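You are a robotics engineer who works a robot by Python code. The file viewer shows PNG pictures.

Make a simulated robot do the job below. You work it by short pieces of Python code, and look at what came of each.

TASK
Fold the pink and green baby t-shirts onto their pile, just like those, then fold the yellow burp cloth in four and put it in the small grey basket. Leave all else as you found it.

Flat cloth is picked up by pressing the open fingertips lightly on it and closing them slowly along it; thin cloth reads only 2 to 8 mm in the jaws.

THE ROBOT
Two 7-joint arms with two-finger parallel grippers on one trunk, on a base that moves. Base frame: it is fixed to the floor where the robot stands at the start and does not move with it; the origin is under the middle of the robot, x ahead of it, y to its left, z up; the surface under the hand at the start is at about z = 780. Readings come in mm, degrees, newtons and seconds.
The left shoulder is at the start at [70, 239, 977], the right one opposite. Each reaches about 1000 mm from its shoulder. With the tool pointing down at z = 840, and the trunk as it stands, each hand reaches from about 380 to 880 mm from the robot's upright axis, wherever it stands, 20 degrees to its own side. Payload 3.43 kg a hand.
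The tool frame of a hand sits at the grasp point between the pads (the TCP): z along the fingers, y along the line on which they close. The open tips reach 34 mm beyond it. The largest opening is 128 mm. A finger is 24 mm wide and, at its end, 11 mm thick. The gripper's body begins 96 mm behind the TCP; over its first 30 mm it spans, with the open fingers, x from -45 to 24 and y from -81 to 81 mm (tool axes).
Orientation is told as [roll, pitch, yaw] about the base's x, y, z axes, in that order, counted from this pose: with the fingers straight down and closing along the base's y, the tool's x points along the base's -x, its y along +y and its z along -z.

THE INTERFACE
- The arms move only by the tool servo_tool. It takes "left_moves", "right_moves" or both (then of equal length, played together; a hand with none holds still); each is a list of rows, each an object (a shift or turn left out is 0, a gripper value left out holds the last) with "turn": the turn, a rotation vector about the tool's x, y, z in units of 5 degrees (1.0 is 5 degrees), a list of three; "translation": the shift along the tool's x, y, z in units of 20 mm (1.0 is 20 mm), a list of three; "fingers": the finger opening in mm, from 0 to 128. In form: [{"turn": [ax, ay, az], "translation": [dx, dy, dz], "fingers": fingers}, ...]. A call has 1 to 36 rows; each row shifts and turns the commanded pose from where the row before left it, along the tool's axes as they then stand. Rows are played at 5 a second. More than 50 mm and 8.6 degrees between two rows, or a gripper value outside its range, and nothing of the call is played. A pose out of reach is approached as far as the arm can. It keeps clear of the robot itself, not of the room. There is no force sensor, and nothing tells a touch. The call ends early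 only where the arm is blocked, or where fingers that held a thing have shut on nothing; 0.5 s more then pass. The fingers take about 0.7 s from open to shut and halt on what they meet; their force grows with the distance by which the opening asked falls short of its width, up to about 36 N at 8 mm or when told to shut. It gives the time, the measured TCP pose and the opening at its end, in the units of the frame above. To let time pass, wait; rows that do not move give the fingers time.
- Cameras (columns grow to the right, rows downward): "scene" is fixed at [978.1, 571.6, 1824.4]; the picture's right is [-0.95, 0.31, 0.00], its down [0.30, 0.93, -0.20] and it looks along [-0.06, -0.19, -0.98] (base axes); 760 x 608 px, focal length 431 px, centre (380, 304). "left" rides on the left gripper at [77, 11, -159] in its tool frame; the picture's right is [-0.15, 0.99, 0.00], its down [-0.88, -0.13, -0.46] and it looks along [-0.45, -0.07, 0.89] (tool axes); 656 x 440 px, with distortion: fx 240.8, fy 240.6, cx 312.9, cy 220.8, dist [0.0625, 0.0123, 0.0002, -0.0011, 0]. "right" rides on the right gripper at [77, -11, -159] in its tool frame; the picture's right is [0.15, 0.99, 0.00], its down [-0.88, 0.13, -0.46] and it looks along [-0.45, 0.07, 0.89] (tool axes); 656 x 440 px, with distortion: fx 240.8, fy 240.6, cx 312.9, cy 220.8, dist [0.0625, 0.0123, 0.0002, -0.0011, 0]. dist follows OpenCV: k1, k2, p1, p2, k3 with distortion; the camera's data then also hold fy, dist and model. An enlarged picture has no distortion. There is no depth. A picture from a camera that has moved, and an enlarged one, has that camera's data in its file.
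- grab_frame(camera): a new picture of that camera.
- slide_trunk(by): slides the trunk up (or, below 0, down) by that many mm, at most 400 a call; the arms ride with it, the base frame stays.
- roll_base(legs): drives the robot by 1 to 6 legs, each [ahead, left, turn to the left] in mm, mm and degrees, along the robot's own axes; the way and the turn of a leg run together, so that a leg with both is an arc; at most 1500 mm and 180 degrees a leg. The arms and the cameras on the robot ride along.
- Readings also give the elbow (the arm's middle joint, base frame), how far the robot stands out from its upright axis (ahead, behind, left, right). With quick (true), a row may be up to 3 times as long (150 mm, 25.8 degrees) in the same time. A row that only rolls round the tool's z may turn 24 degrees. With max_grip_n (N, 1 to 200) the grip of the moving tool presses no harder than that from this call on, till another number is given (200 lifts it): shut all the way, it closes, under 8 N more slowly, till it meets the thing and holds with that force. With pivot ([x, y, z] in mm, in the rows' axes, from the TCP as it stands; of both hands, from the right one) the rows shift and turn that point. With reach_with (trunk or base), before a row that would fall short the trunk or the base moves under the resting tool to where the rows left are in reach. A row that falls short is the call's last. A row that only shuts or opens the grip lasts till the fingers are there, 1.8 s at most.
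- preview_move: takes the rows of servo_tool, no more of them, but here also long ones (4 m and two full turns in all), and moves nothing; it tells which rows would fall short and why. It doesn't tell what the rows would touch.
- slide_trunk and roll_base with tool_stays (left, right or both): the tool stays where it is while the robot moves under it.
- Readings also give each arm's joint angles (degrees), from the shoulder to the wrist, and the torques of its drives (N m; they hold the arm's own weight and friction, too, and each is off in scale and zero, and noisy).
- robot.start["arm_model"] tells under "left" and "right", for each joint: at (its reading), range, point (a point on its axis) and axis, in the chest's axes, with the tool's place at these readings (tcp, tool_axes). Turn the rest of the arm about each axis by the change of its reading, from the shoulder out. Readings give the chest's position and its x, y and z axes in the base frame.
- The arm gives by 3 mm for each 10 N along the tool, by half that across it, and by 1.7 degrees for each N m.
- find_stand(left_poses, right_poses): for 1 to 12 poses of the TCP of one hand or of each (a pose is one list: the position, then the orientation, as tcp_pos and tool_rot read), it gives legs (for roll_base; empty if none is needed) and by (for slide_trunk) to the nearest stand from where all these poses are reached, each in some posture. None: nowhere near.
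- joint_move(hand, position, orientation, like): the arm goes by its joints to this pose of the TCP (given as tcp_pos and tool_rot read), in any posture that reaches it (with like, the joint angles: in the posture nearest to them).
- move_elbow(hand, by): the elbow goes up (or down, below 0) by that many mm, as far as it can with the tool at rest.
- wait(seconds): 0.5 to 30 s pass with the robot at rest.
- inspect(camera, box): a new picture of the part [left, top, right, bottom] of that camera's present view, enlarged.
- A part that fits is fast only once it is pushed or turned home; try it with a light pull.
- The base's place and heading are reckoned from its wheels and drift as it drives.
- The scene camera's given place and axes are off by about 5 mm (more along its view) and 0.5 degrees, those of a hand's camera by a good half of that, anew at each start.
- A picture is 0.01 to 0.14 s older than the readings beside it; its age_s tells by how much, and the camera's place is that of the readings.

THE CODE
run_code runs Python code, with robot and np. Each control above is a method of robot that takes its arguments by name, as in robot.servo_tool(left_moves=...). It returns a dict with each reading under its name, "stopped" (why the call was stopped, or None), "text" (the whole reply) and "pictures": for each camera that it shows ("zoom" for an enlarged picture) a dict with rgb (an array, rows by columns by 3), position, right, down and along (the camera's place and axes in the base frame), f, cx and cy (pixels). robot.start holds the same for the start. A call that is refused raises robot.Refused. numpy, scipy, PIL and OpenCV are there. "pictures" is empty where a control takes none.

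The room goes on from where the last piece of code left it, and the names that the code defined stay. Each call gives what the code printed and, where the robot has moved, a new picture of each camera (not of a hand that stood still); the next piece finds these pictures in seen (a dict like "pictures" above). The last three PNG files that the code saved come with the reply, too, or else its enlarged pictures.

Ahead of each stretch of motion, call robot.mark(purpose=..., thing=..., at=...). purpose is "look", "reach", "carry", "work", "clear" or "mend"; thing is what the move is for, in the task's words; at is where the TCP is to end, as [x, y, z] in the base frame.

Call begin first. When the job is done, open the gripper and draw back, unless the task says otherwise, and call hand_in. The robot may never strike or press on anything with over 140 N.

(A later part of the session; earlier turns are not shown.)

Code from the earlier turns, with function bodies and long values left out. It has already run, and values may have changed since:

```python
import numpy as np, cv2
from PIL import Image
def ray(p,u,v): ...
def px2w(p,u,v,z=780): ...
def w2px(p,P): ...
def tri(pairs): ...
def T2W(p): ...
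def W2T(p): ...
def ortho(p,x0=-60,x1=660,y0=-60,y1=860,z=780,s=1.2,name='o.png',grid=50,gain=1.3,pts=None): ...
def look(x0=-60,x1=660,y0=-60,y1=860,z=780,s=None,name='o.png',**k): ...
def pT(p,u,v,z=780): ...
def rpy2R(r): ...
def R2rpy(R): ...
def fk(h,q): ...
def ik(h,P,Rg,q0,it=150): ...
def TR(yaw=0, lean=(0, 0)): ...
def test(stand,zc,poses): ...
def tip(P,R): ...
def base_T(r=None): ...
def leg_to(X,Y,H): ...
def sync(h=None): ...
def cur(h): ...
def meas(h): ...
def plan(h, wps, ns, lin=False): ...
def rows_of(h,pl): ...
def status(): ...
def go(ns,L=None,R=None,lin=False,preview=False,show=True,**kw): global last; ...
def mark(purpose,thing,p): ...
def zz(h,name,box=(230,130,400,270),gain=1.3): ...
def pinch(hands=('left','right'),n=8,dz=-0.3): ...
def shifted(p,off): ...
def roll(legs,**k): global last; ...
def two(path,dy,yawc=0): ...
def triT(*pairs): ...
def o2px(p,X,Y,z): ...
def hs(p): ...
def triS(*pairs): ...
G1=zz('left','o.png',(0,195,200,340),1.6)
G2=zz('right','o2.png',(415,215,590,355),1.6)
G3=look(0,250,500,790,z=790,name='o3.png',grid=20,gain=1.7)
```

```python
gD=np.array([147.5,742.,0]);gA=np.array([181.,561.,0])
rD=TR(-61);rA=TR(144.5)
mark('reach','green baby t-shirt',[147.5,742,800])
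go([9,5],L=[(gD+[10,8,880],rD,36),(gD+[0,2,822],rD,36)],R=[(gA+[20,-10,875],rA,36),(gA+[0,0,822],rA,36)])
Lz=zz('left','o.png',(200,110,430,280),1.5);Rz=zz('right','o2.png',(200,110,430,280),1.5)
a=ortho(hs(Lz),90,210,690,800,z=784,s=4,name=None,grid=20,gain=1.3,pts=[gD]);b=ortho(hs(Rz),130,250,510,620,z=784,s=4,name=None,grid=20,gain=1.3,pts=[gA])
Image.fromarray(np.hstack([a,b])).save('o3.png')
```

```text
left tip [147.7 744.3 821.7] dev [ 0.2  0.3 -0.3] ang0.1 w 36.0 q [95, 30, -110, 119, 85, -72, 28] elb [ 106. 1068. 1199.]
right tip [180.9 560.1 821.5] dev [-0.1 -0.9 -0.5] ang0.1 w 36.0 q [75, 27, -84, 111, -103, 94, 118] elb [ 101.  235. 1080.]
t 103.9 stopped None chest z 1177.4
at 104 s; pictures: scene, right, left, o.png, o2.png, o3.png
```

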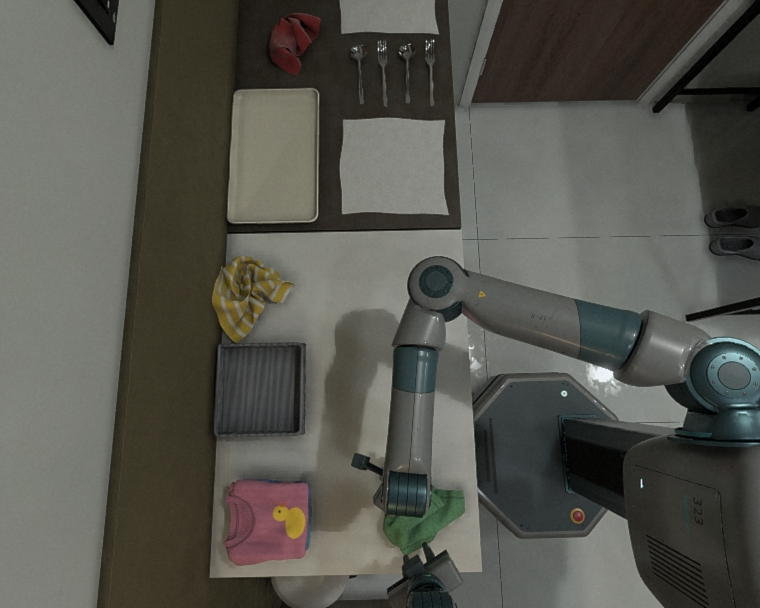

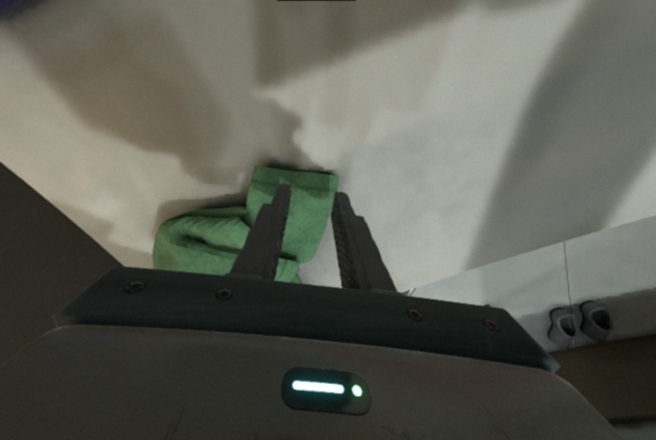

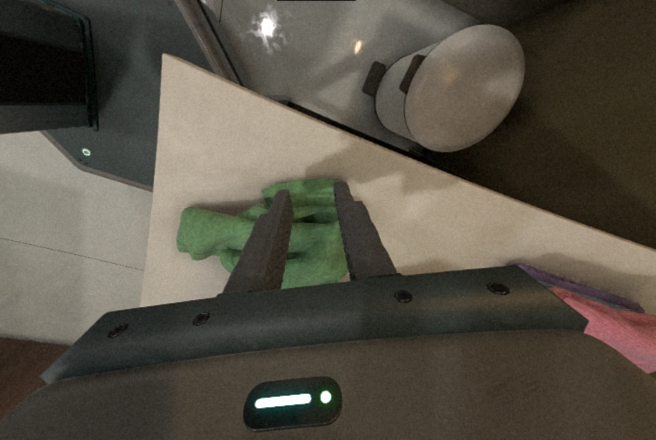

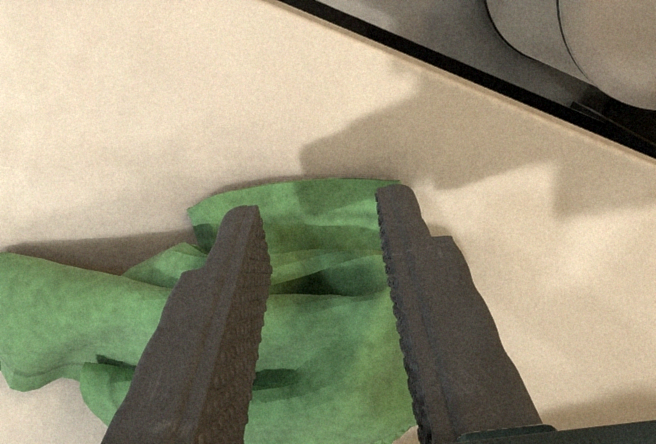

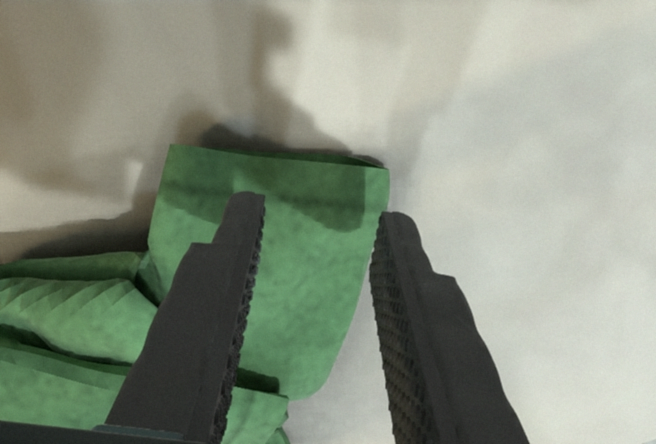

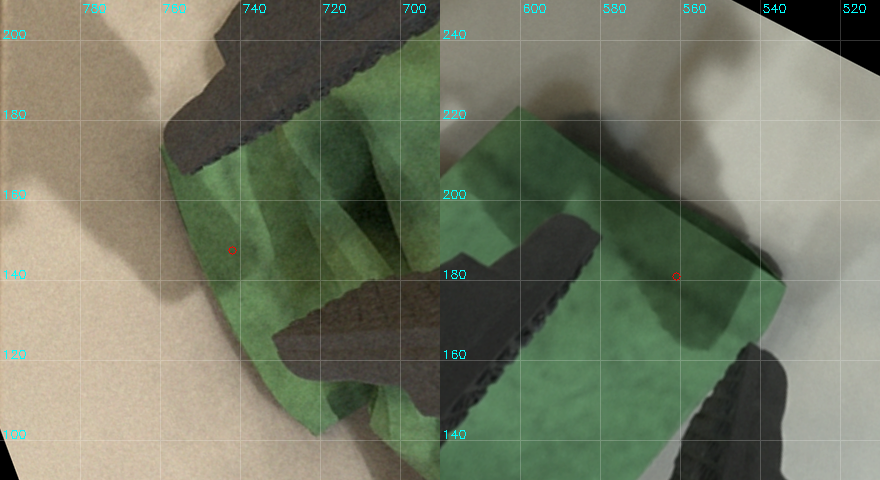

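```python
mark('reach','green baby t-shirt',[147,743,781])
go([3,3],L=[([147,745,795],None,None),([147,743.5,781.5],None,None)],R=[([180,562,795],None,None),([180,562,781.5],None,None)])
mark('work','green baby t-shirt',[147,743,781])
pinch()
Lz=zz('left','o.png',(200,110,430,280),1.5);Rz=zz('right','o2.png',(200,110,430,280),1.5)
```

```text
left tip [146.9 743.6 782.7] dev [-0.1  0.1  1.2] ang0.1 w 36.0 q [91, 30, -112, 117, 80, -71, 29] elb [ 109. 1064. 1171.]
right tip [179.8 561.6 785.2] dev [-0.2 -0.4  3.7] ang0.4 w 36.0 q [72, 27, -86, 110, -107, 91, 117] elb [  95.  237. 1058.]
t 105.4 stopped None chest z 1177.8
left tip [147.3 743.5 782.7] dev [0.3 0.  1.5] ang0.5 w 3.6 q [91, 30, -112, 118, 80, -70, 29] elb [ 108. 1066. 1171.]
right tip [180.7 562.6 785.1] dev [0.7 0.6 3.9] ang0.4 w 4.4 q [72, 27, -86, 109, -107, 91, 117] elb [  96.  238. 1058.]
t 112.4 stopped None chest z 1177.5
at 112 s; pictures: scene, right, left, o.png, o2.png
```

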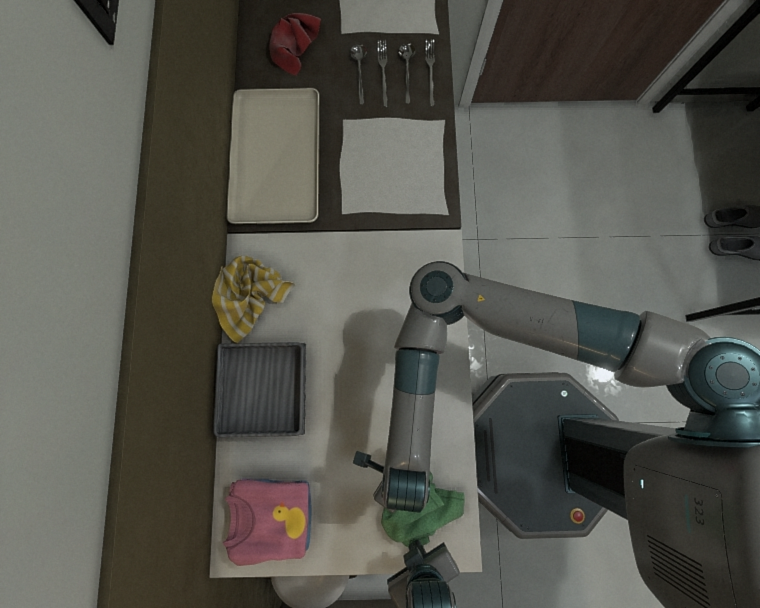

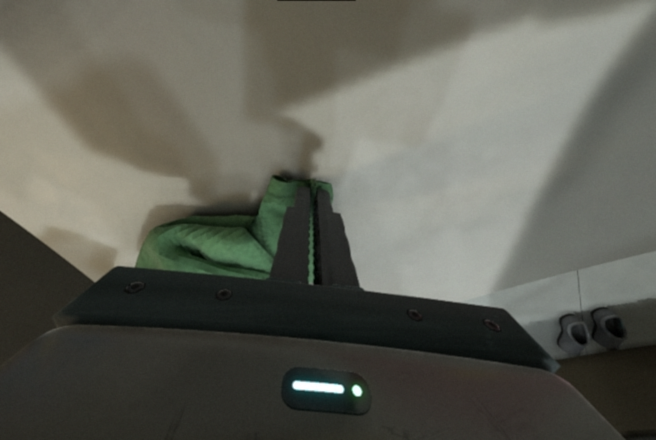

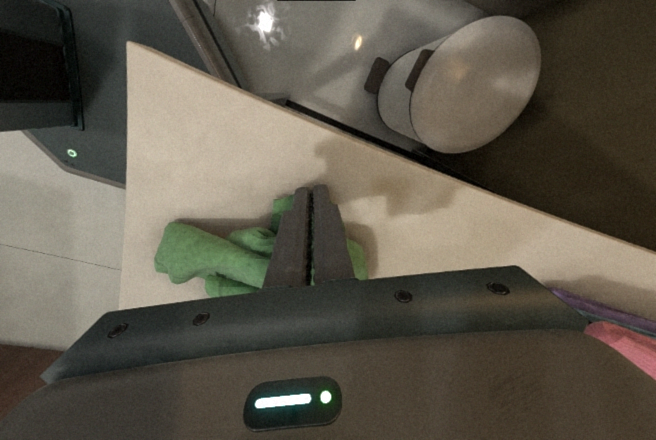

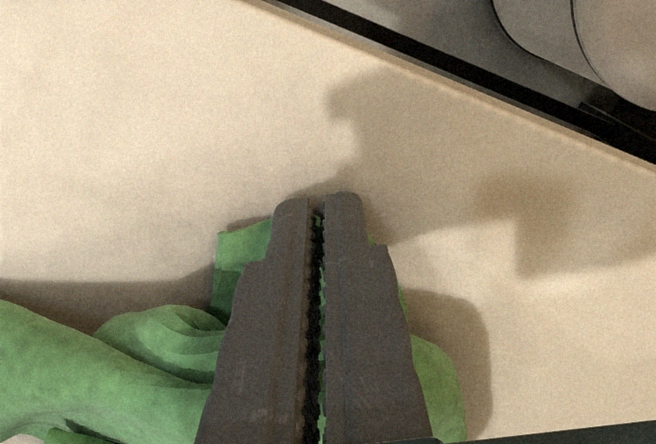

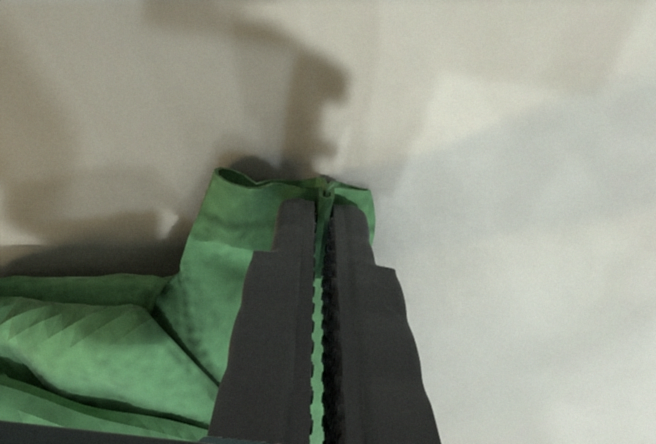

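```python
mark('work','green baby t-shirt',[150,700,1130])
args=dict(ns=[7,7,6],L=[([150,735,900],TR(-70),None),([150,715,1040],TR(-85),None),([150,700,1130],TR(-90),None)],R=[([170,530,900],TR(125),None),([155,455,1040],TR(98),None),([150,410,1130],TR(90),None)])
go(**args)
```

```text
left tip [ 149.6  699.5 1129.7] dev [-0.4 -0.5 -0.3] ang0.1 w 3.6 q [119, 26, -91, 107, 118, -93, -8] elb [  72. 1035. 1369.]
right tip [ 149.4  409.  1129.9] dev [-0.6 -1.  -0.1] ang0.4 w 4.0 q [122, 45, -96, 113, -63, 97, 158] elb [  -7.  119. 1346.]
t 117.5 stopped None chest z 1177.5
at 118 s; pictures: scene, right, left
```

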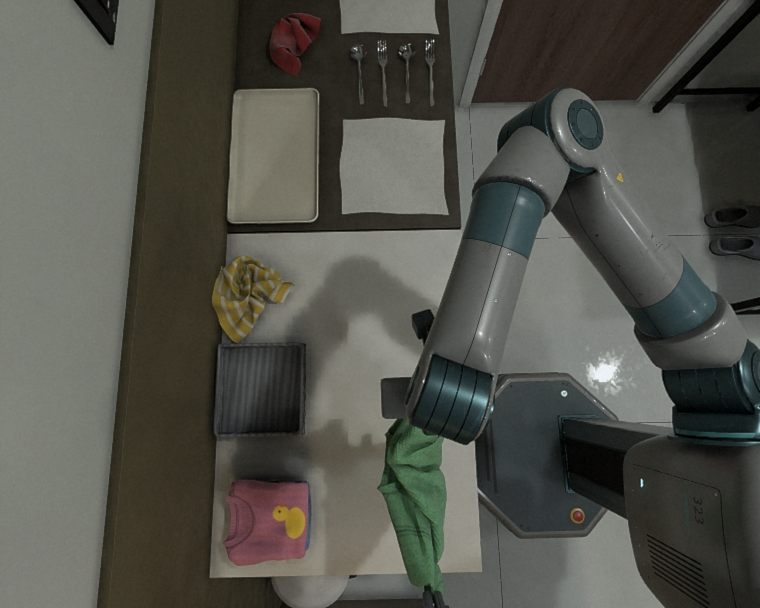

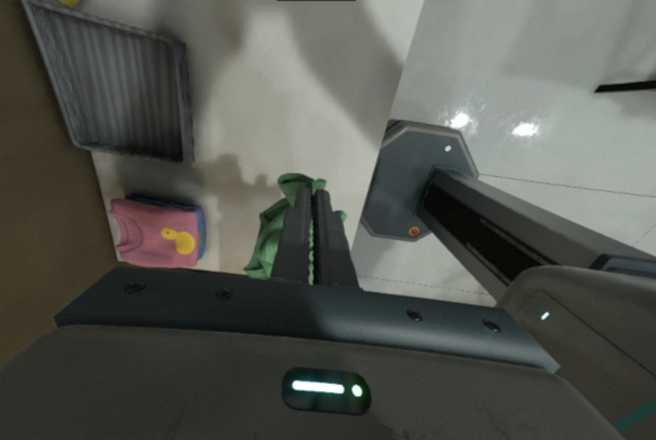

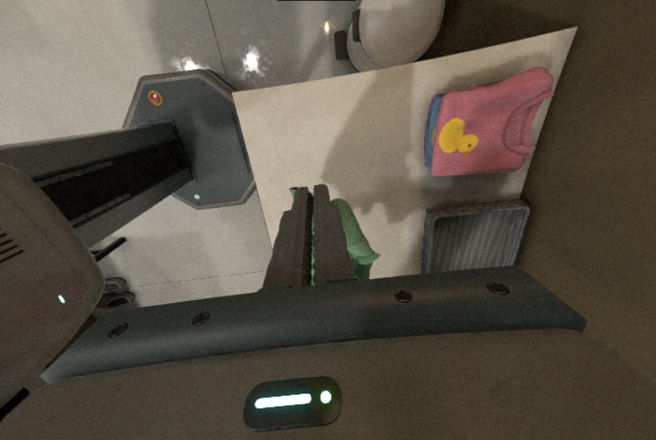

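```python
def zs(name,box,gain=1.6):
    p=robot.inspect(camera='scene',box=list(box))['pictures']['zoom']
    Image.fromarray(np.clip(p['rgb']*gain,0,255).astype(np.uint8)).save(name);return p
zs('o.png',(310,410,520,605));Lz=zz('left','o2.png',(240,160,420,290),1.5);Rz=zz('right','o3.png',(220,150,400,290),1.7)
```

```text
at 118 s; pictures: o.png, o2.png, o3.png
```

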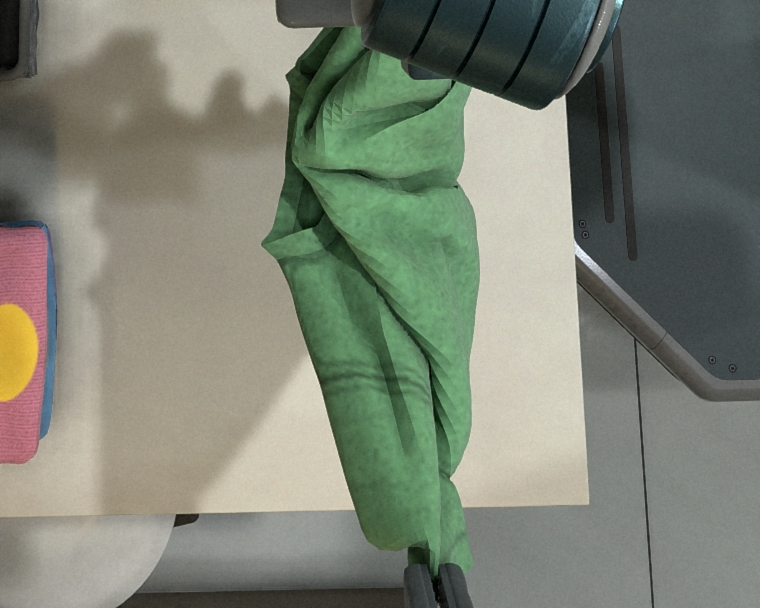

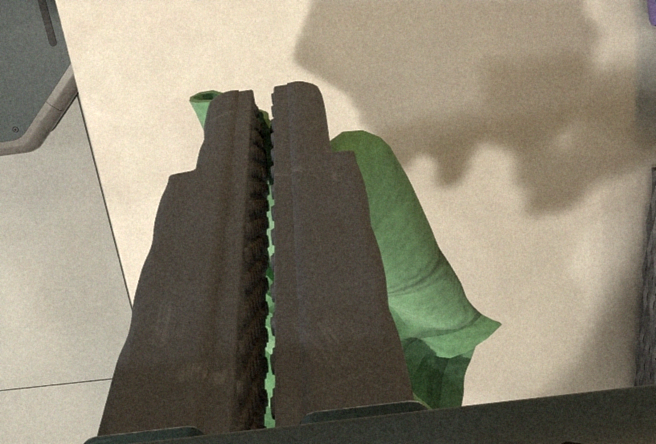

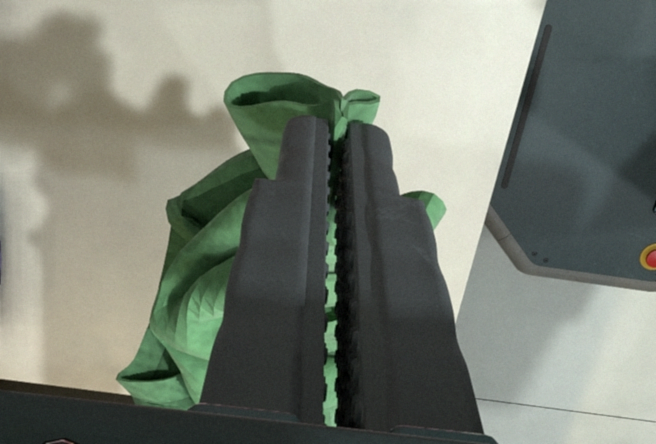

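```python
mark('work','green baby t-shirt',[40,562,1130])
roll([[-48,-240,0.4]])
go([8],L=[([40,560,1130],TR(-90),None)],R=[([40,220,1130],TR(90),None)])
zs('o.png',(380,250,600,510));Lz=zz('left','o2.png',(220,160,420,300),1.5);Rz=zz('right','o3.png',(210,150,410,290),1.7)
```

```text
base [-3.991e+02  3.950e+02  2.000e-01]
left tip [  39.6  559.9 1130. ] dev [-0.4 -0.1  0. ] ang0.4 w 3.6 q [121, 41, -89, 122, 121, -95, -7] elb [ -36.  893. 1355.]
right tip [  39.7  220.6 1130.2] dev [-0.3  0.6  0.2] ang0.2 w 4.0 q [124, 41, -94, 122, -58, 93, 171] elb [ -46. -102. 1369.]
t 122.5 stopped None chest z 1177.6
at 124 s; pictures: scene, right, left, o.png, o2.png, o3.png
```

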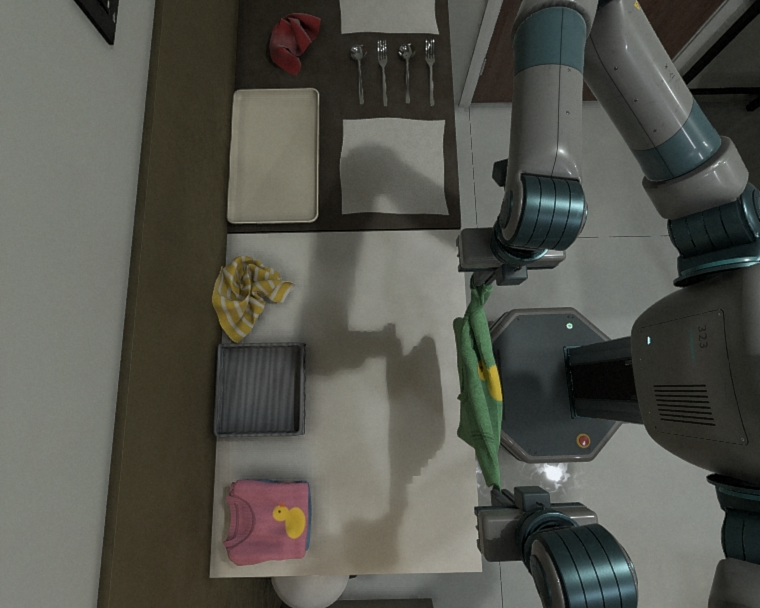

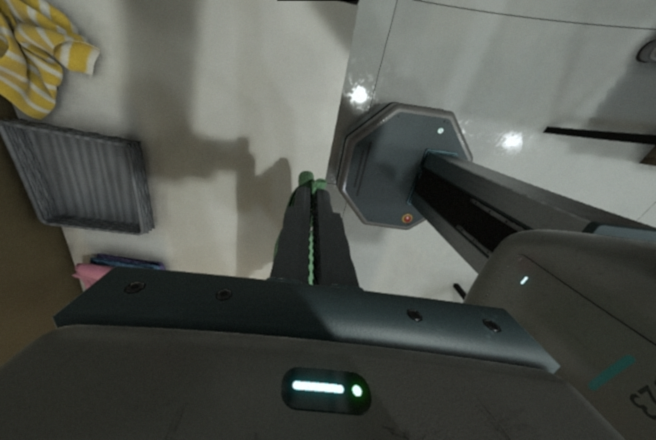

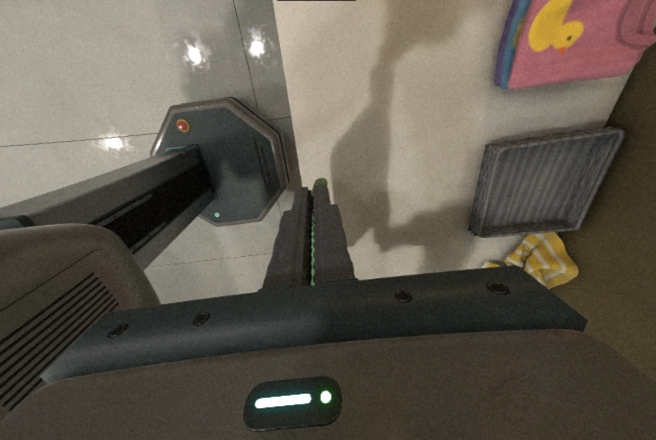

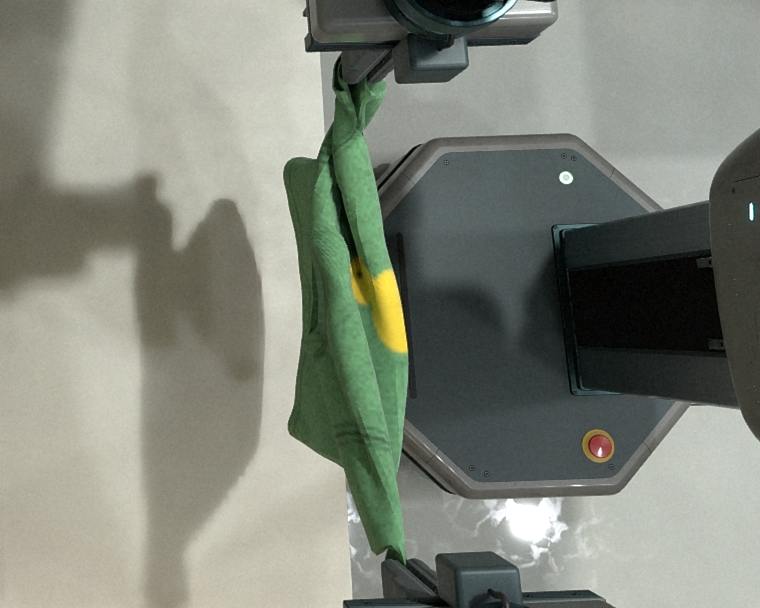

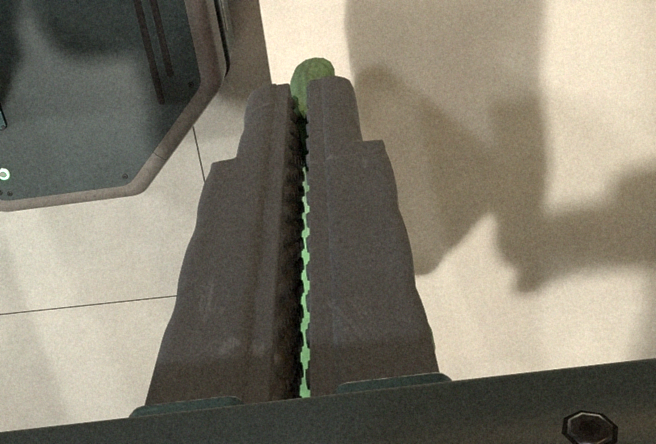

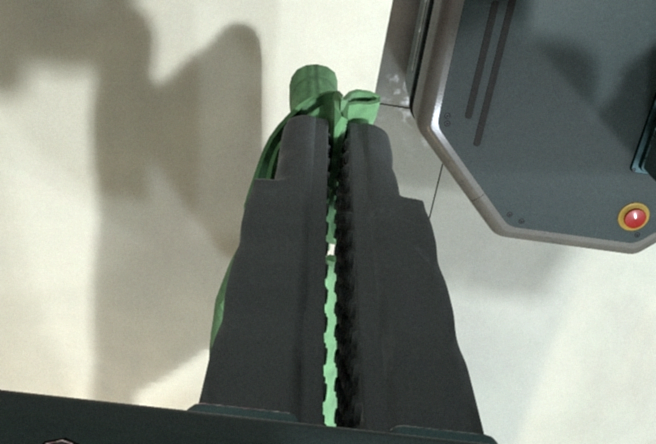

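```python
mark('work','green baby t-shirt',[255,562,885])
path=[(15,1065,0),(75,1030,0),(150,970,5),(210,920,12),(255,885,20)]
go([4,4,4,4,4],L=[([x,562,z],TR(-90,(l,0)),None) for x,z,l in path],R=[([x,218,z],TR(90),None) for x,z,l in path])
p=look(-20,400,160,620,z=800,name='o.png',grid=20,gain=1.6);Lz=zz('left','o2.png',(150,150,450,330),1.5);Rz=zz('right','o3.png',(200,150,480,330),1.7)
```

```text
left tip [255.  562.7 884.6] dev [-0.   0.7 -0.4] ang0.3 w 3.6 q [96, 38, -104, 111, 71, -73, -13] elb [  25.  874. 1207.]
right tip [255.9 217.7 884.8] dev [ 0.9 -0.3 -0.2] ang0.2 w 4.0 q [104, 30, -115, 91, -78, 72, 147] elb [  47.  -31. 1256.]
t 129.1 stopped None chest z 1177.7
at 129 s; pictures: scene, right, left, o.png, o2.png, o3.png
```

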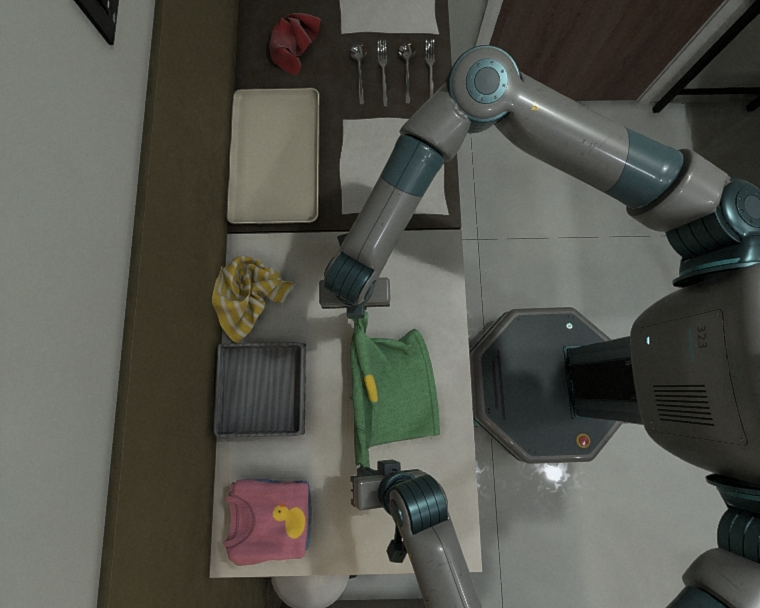

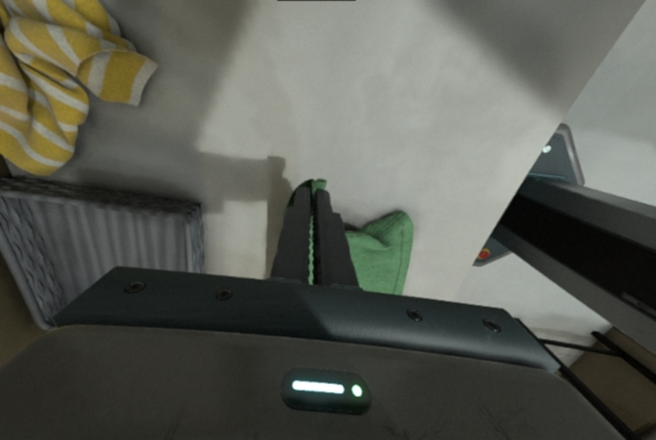

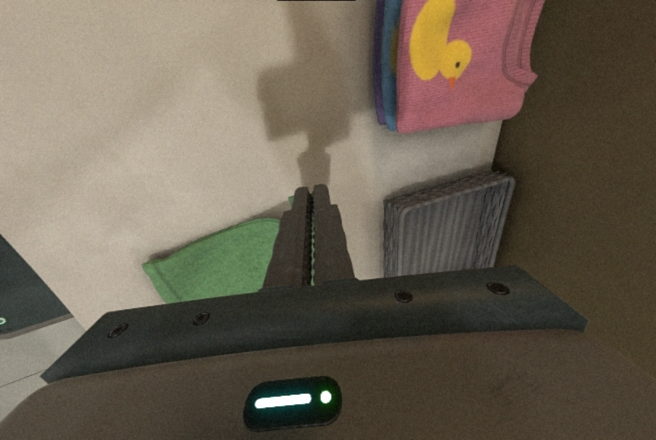

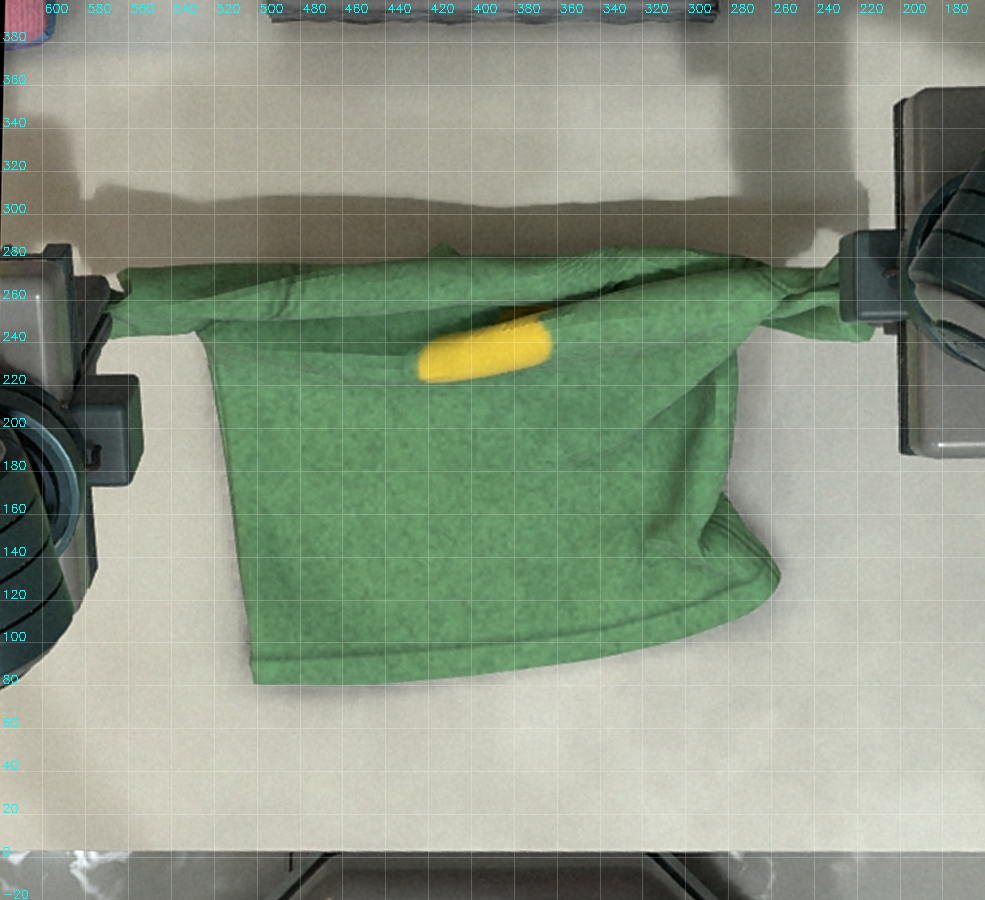

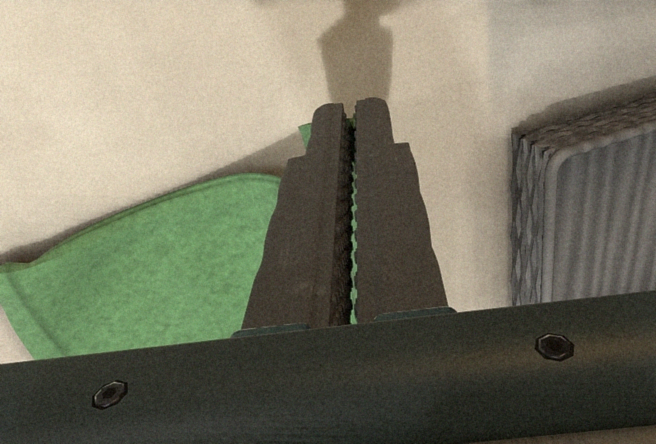

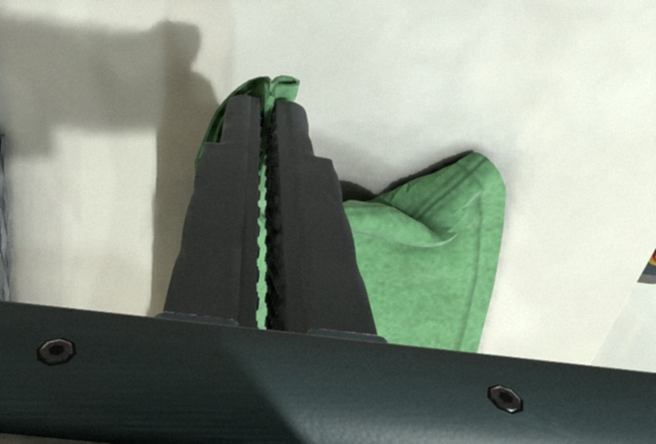

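```python
mark('work','green baby t-shirt',[272,562,795])
path=[(310,880),(345,868),(318,840),(290,812),(272,795)]
go([4,4,4,3,3],L=[([x,563,z],TR(-90,(20,0)),None) for x,z in path],R=[([x,217,z],TR(90,(l,0)),None) for (x,z),l in zip(path,[0,0,5,10,10])])
p=look(60,420,160,620,z=790,name='o.png',grid=20,gain=1.6);Lz=zz('left','o2.png',(150,150,450,330),1.5);Rz=zz('right','o3.png',(200,150,480,330),1.7)
```

```text
left tip [272.  563.4 795. ] dev [ 0.   0.4 -0. ] ang0.3 w 3.6 q [88, 35, -107, 104, 63, -67, -12] elb [  35.  859. 1156.]
right tip [273.3 216.4 795.1] dev [ 1.3 -0.6  0.1] ang0.3 w 4.0 q [98, 30, -121, 95, -95, 58, 157] elb [  53.  -30. 1216.]
t 133.2 stopped None chest z 1177.7
at 133 s; pictures: scene, right, left, o.png, o2.png, o3.png
```

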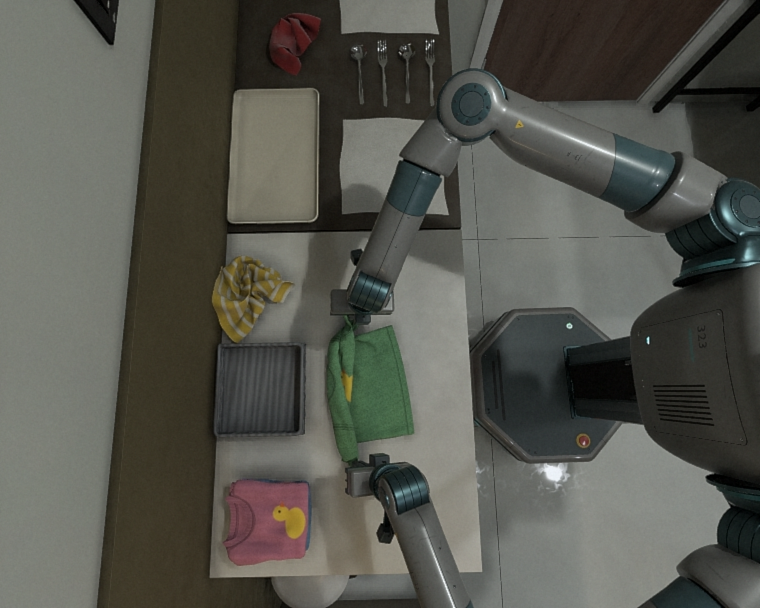

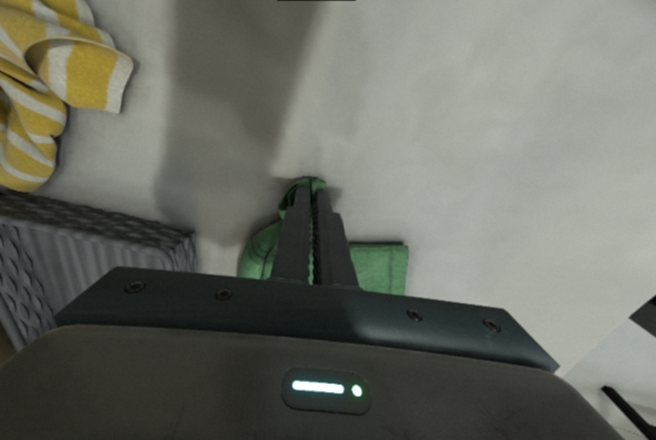

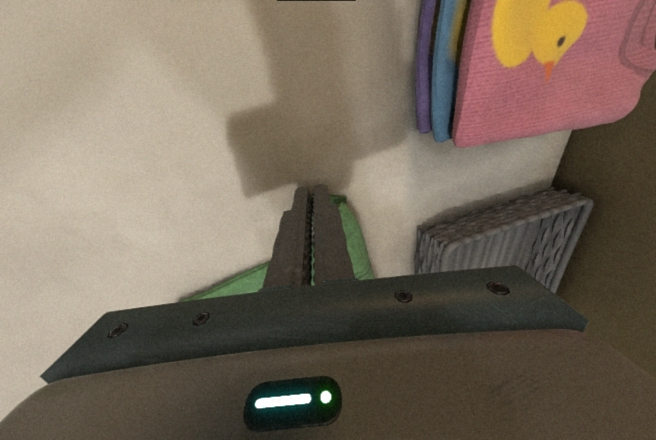

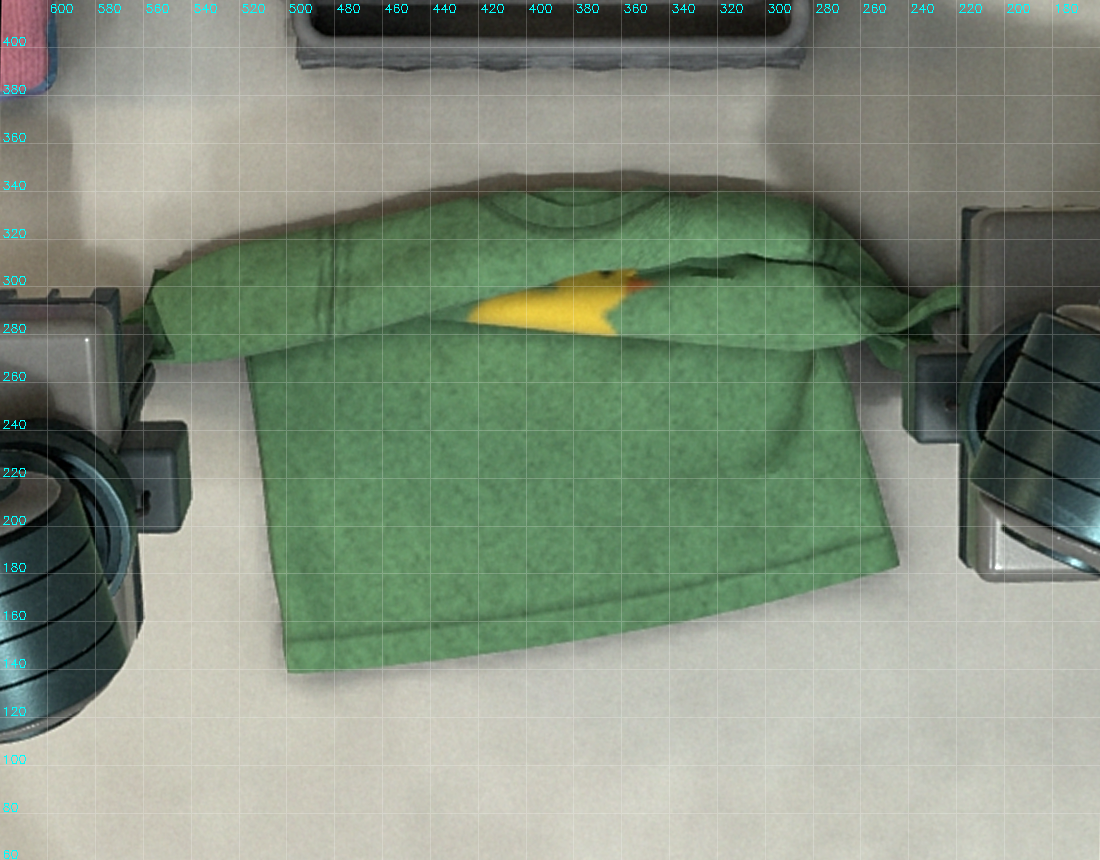

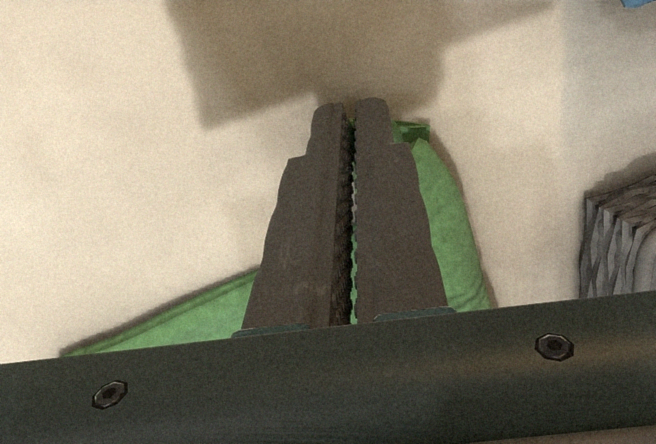

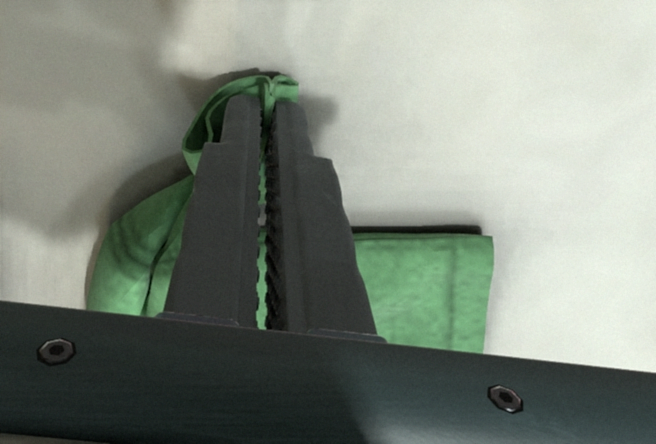

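```python
mark('clear','green baby t-shirt',[265,575,840])
go([3,3],L=[([271,565,797],None,28),([262,572,835],None,36)],R=[([271,215,797],None,28),([264,208,835],None,36)],show=False)
mark('reach','green baby t-shirt',[169,486,815])
gL=np.array([169,486,0.]);gR=np.array([207.5,267,0.])
go([4,4],L=[([205,525,845],TR(-88,(6,0)),36),(gL+[0,0,815],TR(-86.5),36)],R=[([228,240,845],TR(100,(3,0)),36),(gR+[0,0,815],TR(105),36)])
p=look(60,420,160,620,z=785,name='o.png',grid=20,gain=1.6)
Lz=zz('left','o2.png',(200,110,430,280),1.5);Rz=zz('right','o2.png',(200,110,430,280),1.5)
a=ortho(hs(Lz),110,230,430,540,z=784,s=4,name=None,grid=20,gain=1.3,pts=[gL]);b=ortho(hs(Rz),150,270,210,320,z=784,s=4,name=None,grid=20,gain=1.3,pts=[gR])
Image.fromarray(np.hstack([a,b])).save('o2.png')
```

```text
left tip [168.6 484.8 815.2] dev [-0.4 -1.2  0.2] ang0.2 w 36.0 q [90, 27, -104, 105, 86, -76, -8] elb [  64.  803. 1170.]
right tip [208.6 266.2 814.7] dev [ 1.1 -0.8 -0.3] ang0.2 w 35.6 q [99, 26, -118, 98, -85, 65, 145] elb [  64.   -4. 1229.]
t 142.5 stopped None chest z 1179.3
at 142 s; pictures: scene, right, left, o.png, o2.png
```

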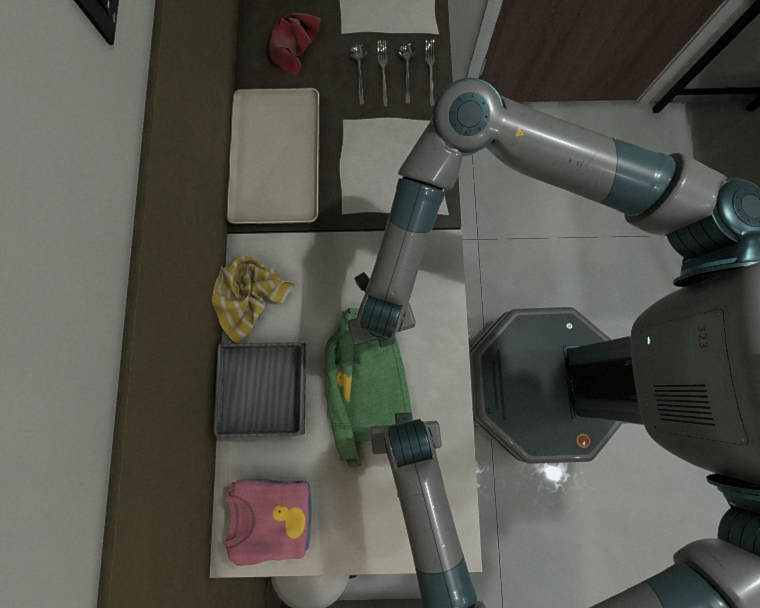

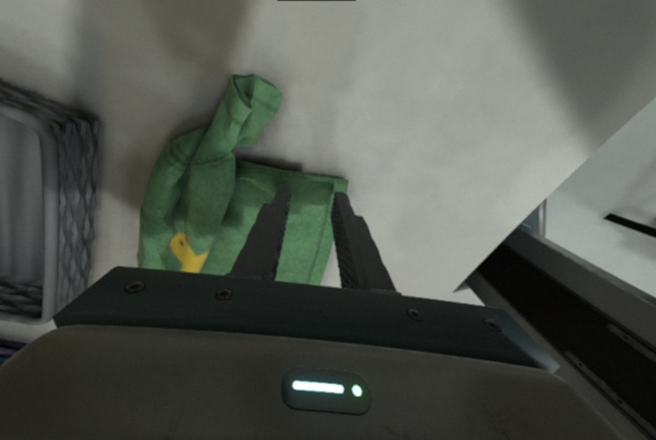

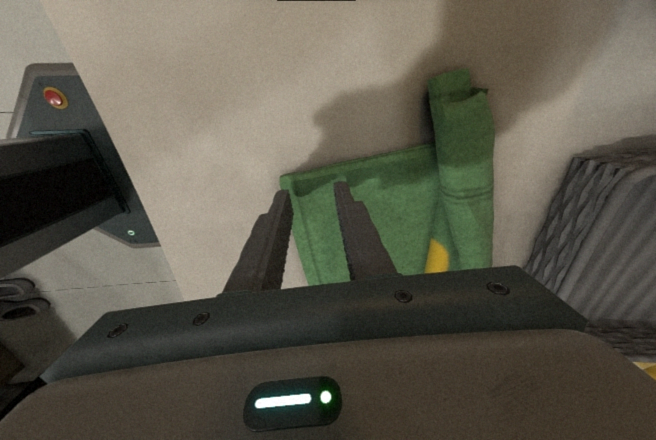

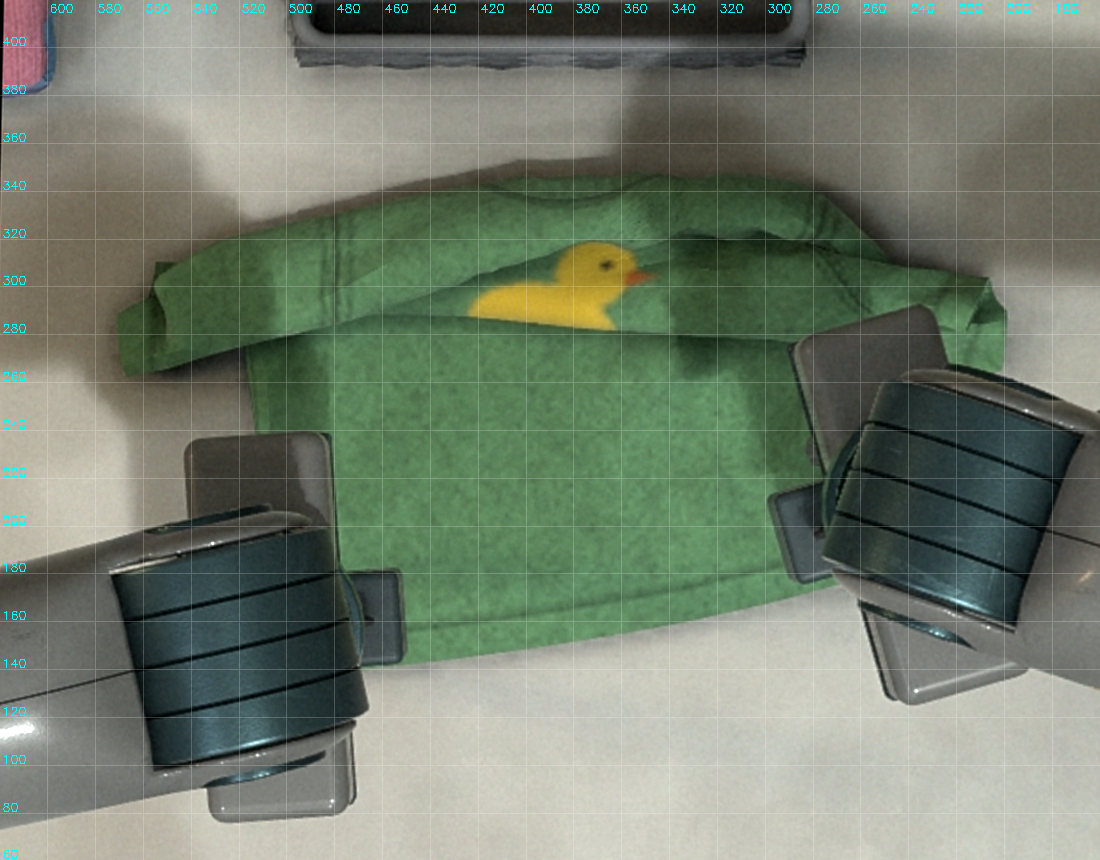

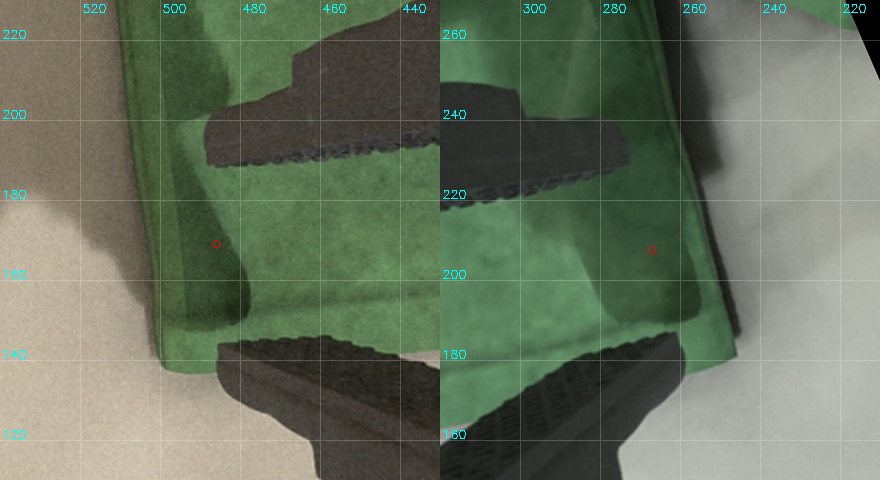

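```python
mark('reach','green baby t-shirt',[166,486,782])
go([3,3],L=[([166,486,794],None,None),([166,486,781.5],None,None)],R=[([204,267,794],None,None),([204,267,781.8],None,None)])
mark('work','green baby t-shirt',[166,486,782])
pinch()
Lz=zz('left','o.png',(200,110,430,280),1.5);Rz=zz('right','o2.png',(200,110,430,280),1.5)
```

```text
left tip [165.4 484.9 782.9] dev [-0.6 -1.1  1.4] ang0.2 w 36.0 q [87, 27, -105, 104, 83, -74, -8] elb [  64.  801. 1149.]
right tip [205.1 266.3 783.4] dev [ 1.1 -0.7  1.6] ang0.2 w 35.6 q [96, 25, -120, 98, -88, 63, 146] elb [  67.    0. 1209.]
t 144.0 stopped None chest z 1179.5
left tip [165.1 484.8 782.9] dev [-0.9 -1.2  1.7] ang0.3 w 3.2 q [87, 27, -105, 104, 83, -74, -8] elb [  64.  801. 1149.]
right tip [205.5 266.8 783.4] dev [ 1.5 -0.2  1.9] ang0.1 w 3.2 q [96, 25, -119, 97, -88, 63, 145] elb [ 6.700e+01 -1.000e+00  1.208e+03]
t 147.7 stopped None chest z 1179.3
at 148 s; pictures: scene, right, left, o.png, o2.png
```

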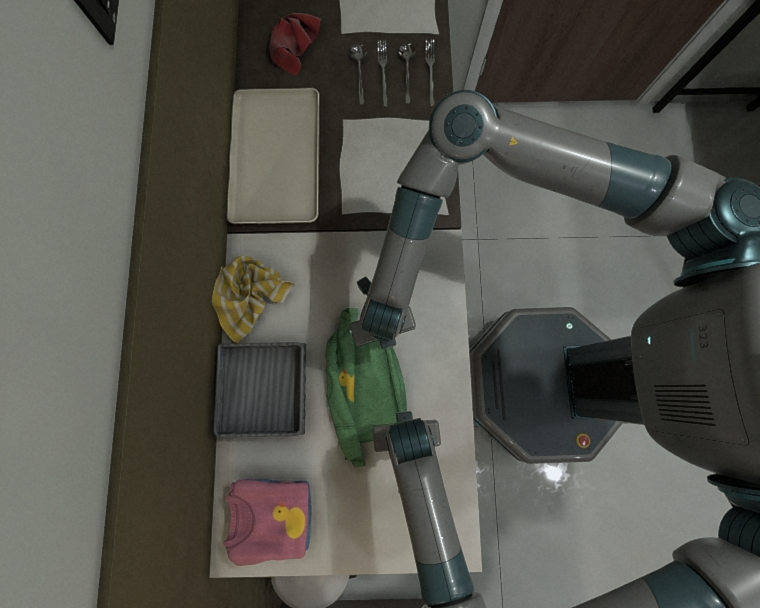

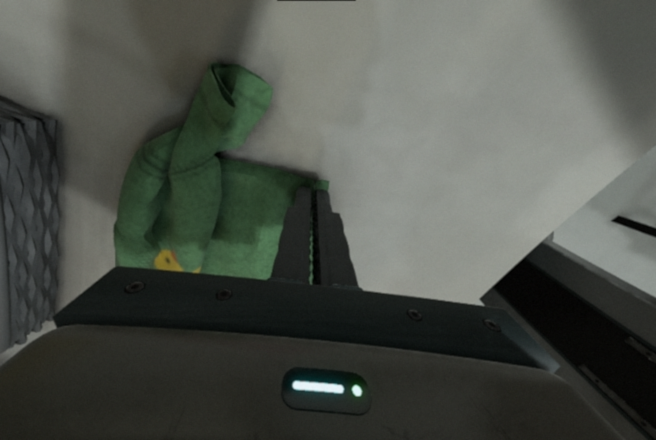

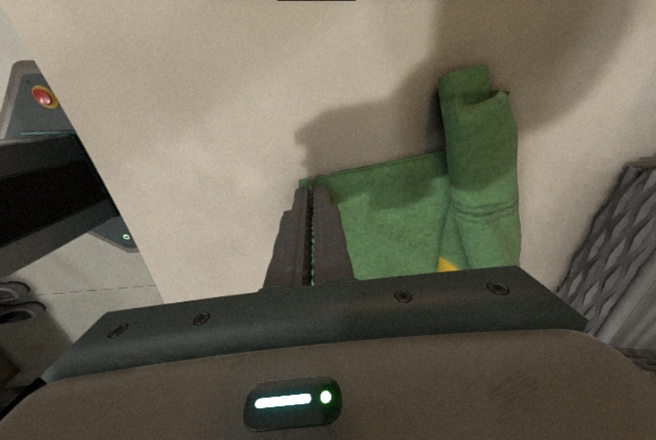

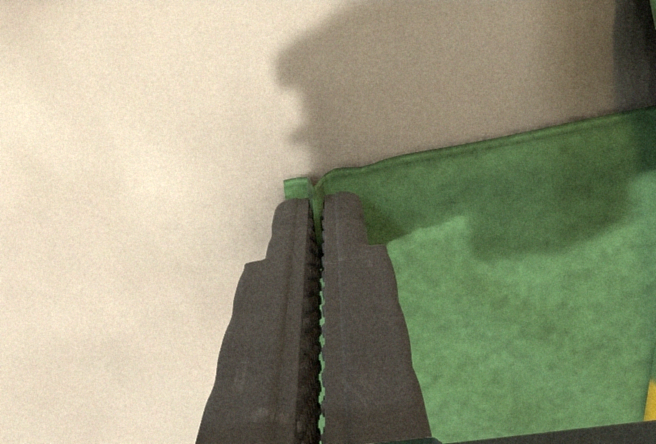

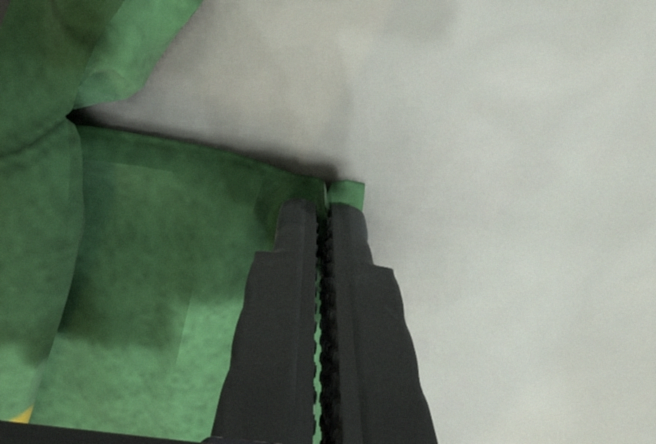

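```python
mark('work','green baby t-shirt',[340,491,1135])
go([6,6,6],L=[([190,489,900],TR(-89,(3,0)),None),([265,491,1040],TR(-90,(10,0)),None),([340,491,1135],TR(-90,(18,0)),None)],
   R=[([205,266,900],TR(97,(3,0)),None),([265,265,1040],TR(90,(10,0)),None),([340,265,1135],TR(90,(18,0)),None)])
zs('o.png',(240,270,420,500));Lz=zz('left','o2.png',(200,100,450,300),1.5);Rz=zz('right','o3.png',(200,100,450,300),1.7)
```

```text
left tip [ 340.2  490.3 1135.1] dev [ 0.2 -0.7  0.1] ang0.1 w 3.2 q [113, 21, -94, 78, 94, -89, -33] elb [  49.  761. 1335.]
right tip [ 340.6  264.1 1135.2] dev [ 0.6 -0.9  0.2] ang0.4 w 3.2 q [122, 23, -109, 80, -75, 78, 144] elb [  22.   20. 1381.]
t 151.9 stopped None chest z 1177.7
at 153 s; pictures: scene, right, left, o.png, o2.png, o3.png
```

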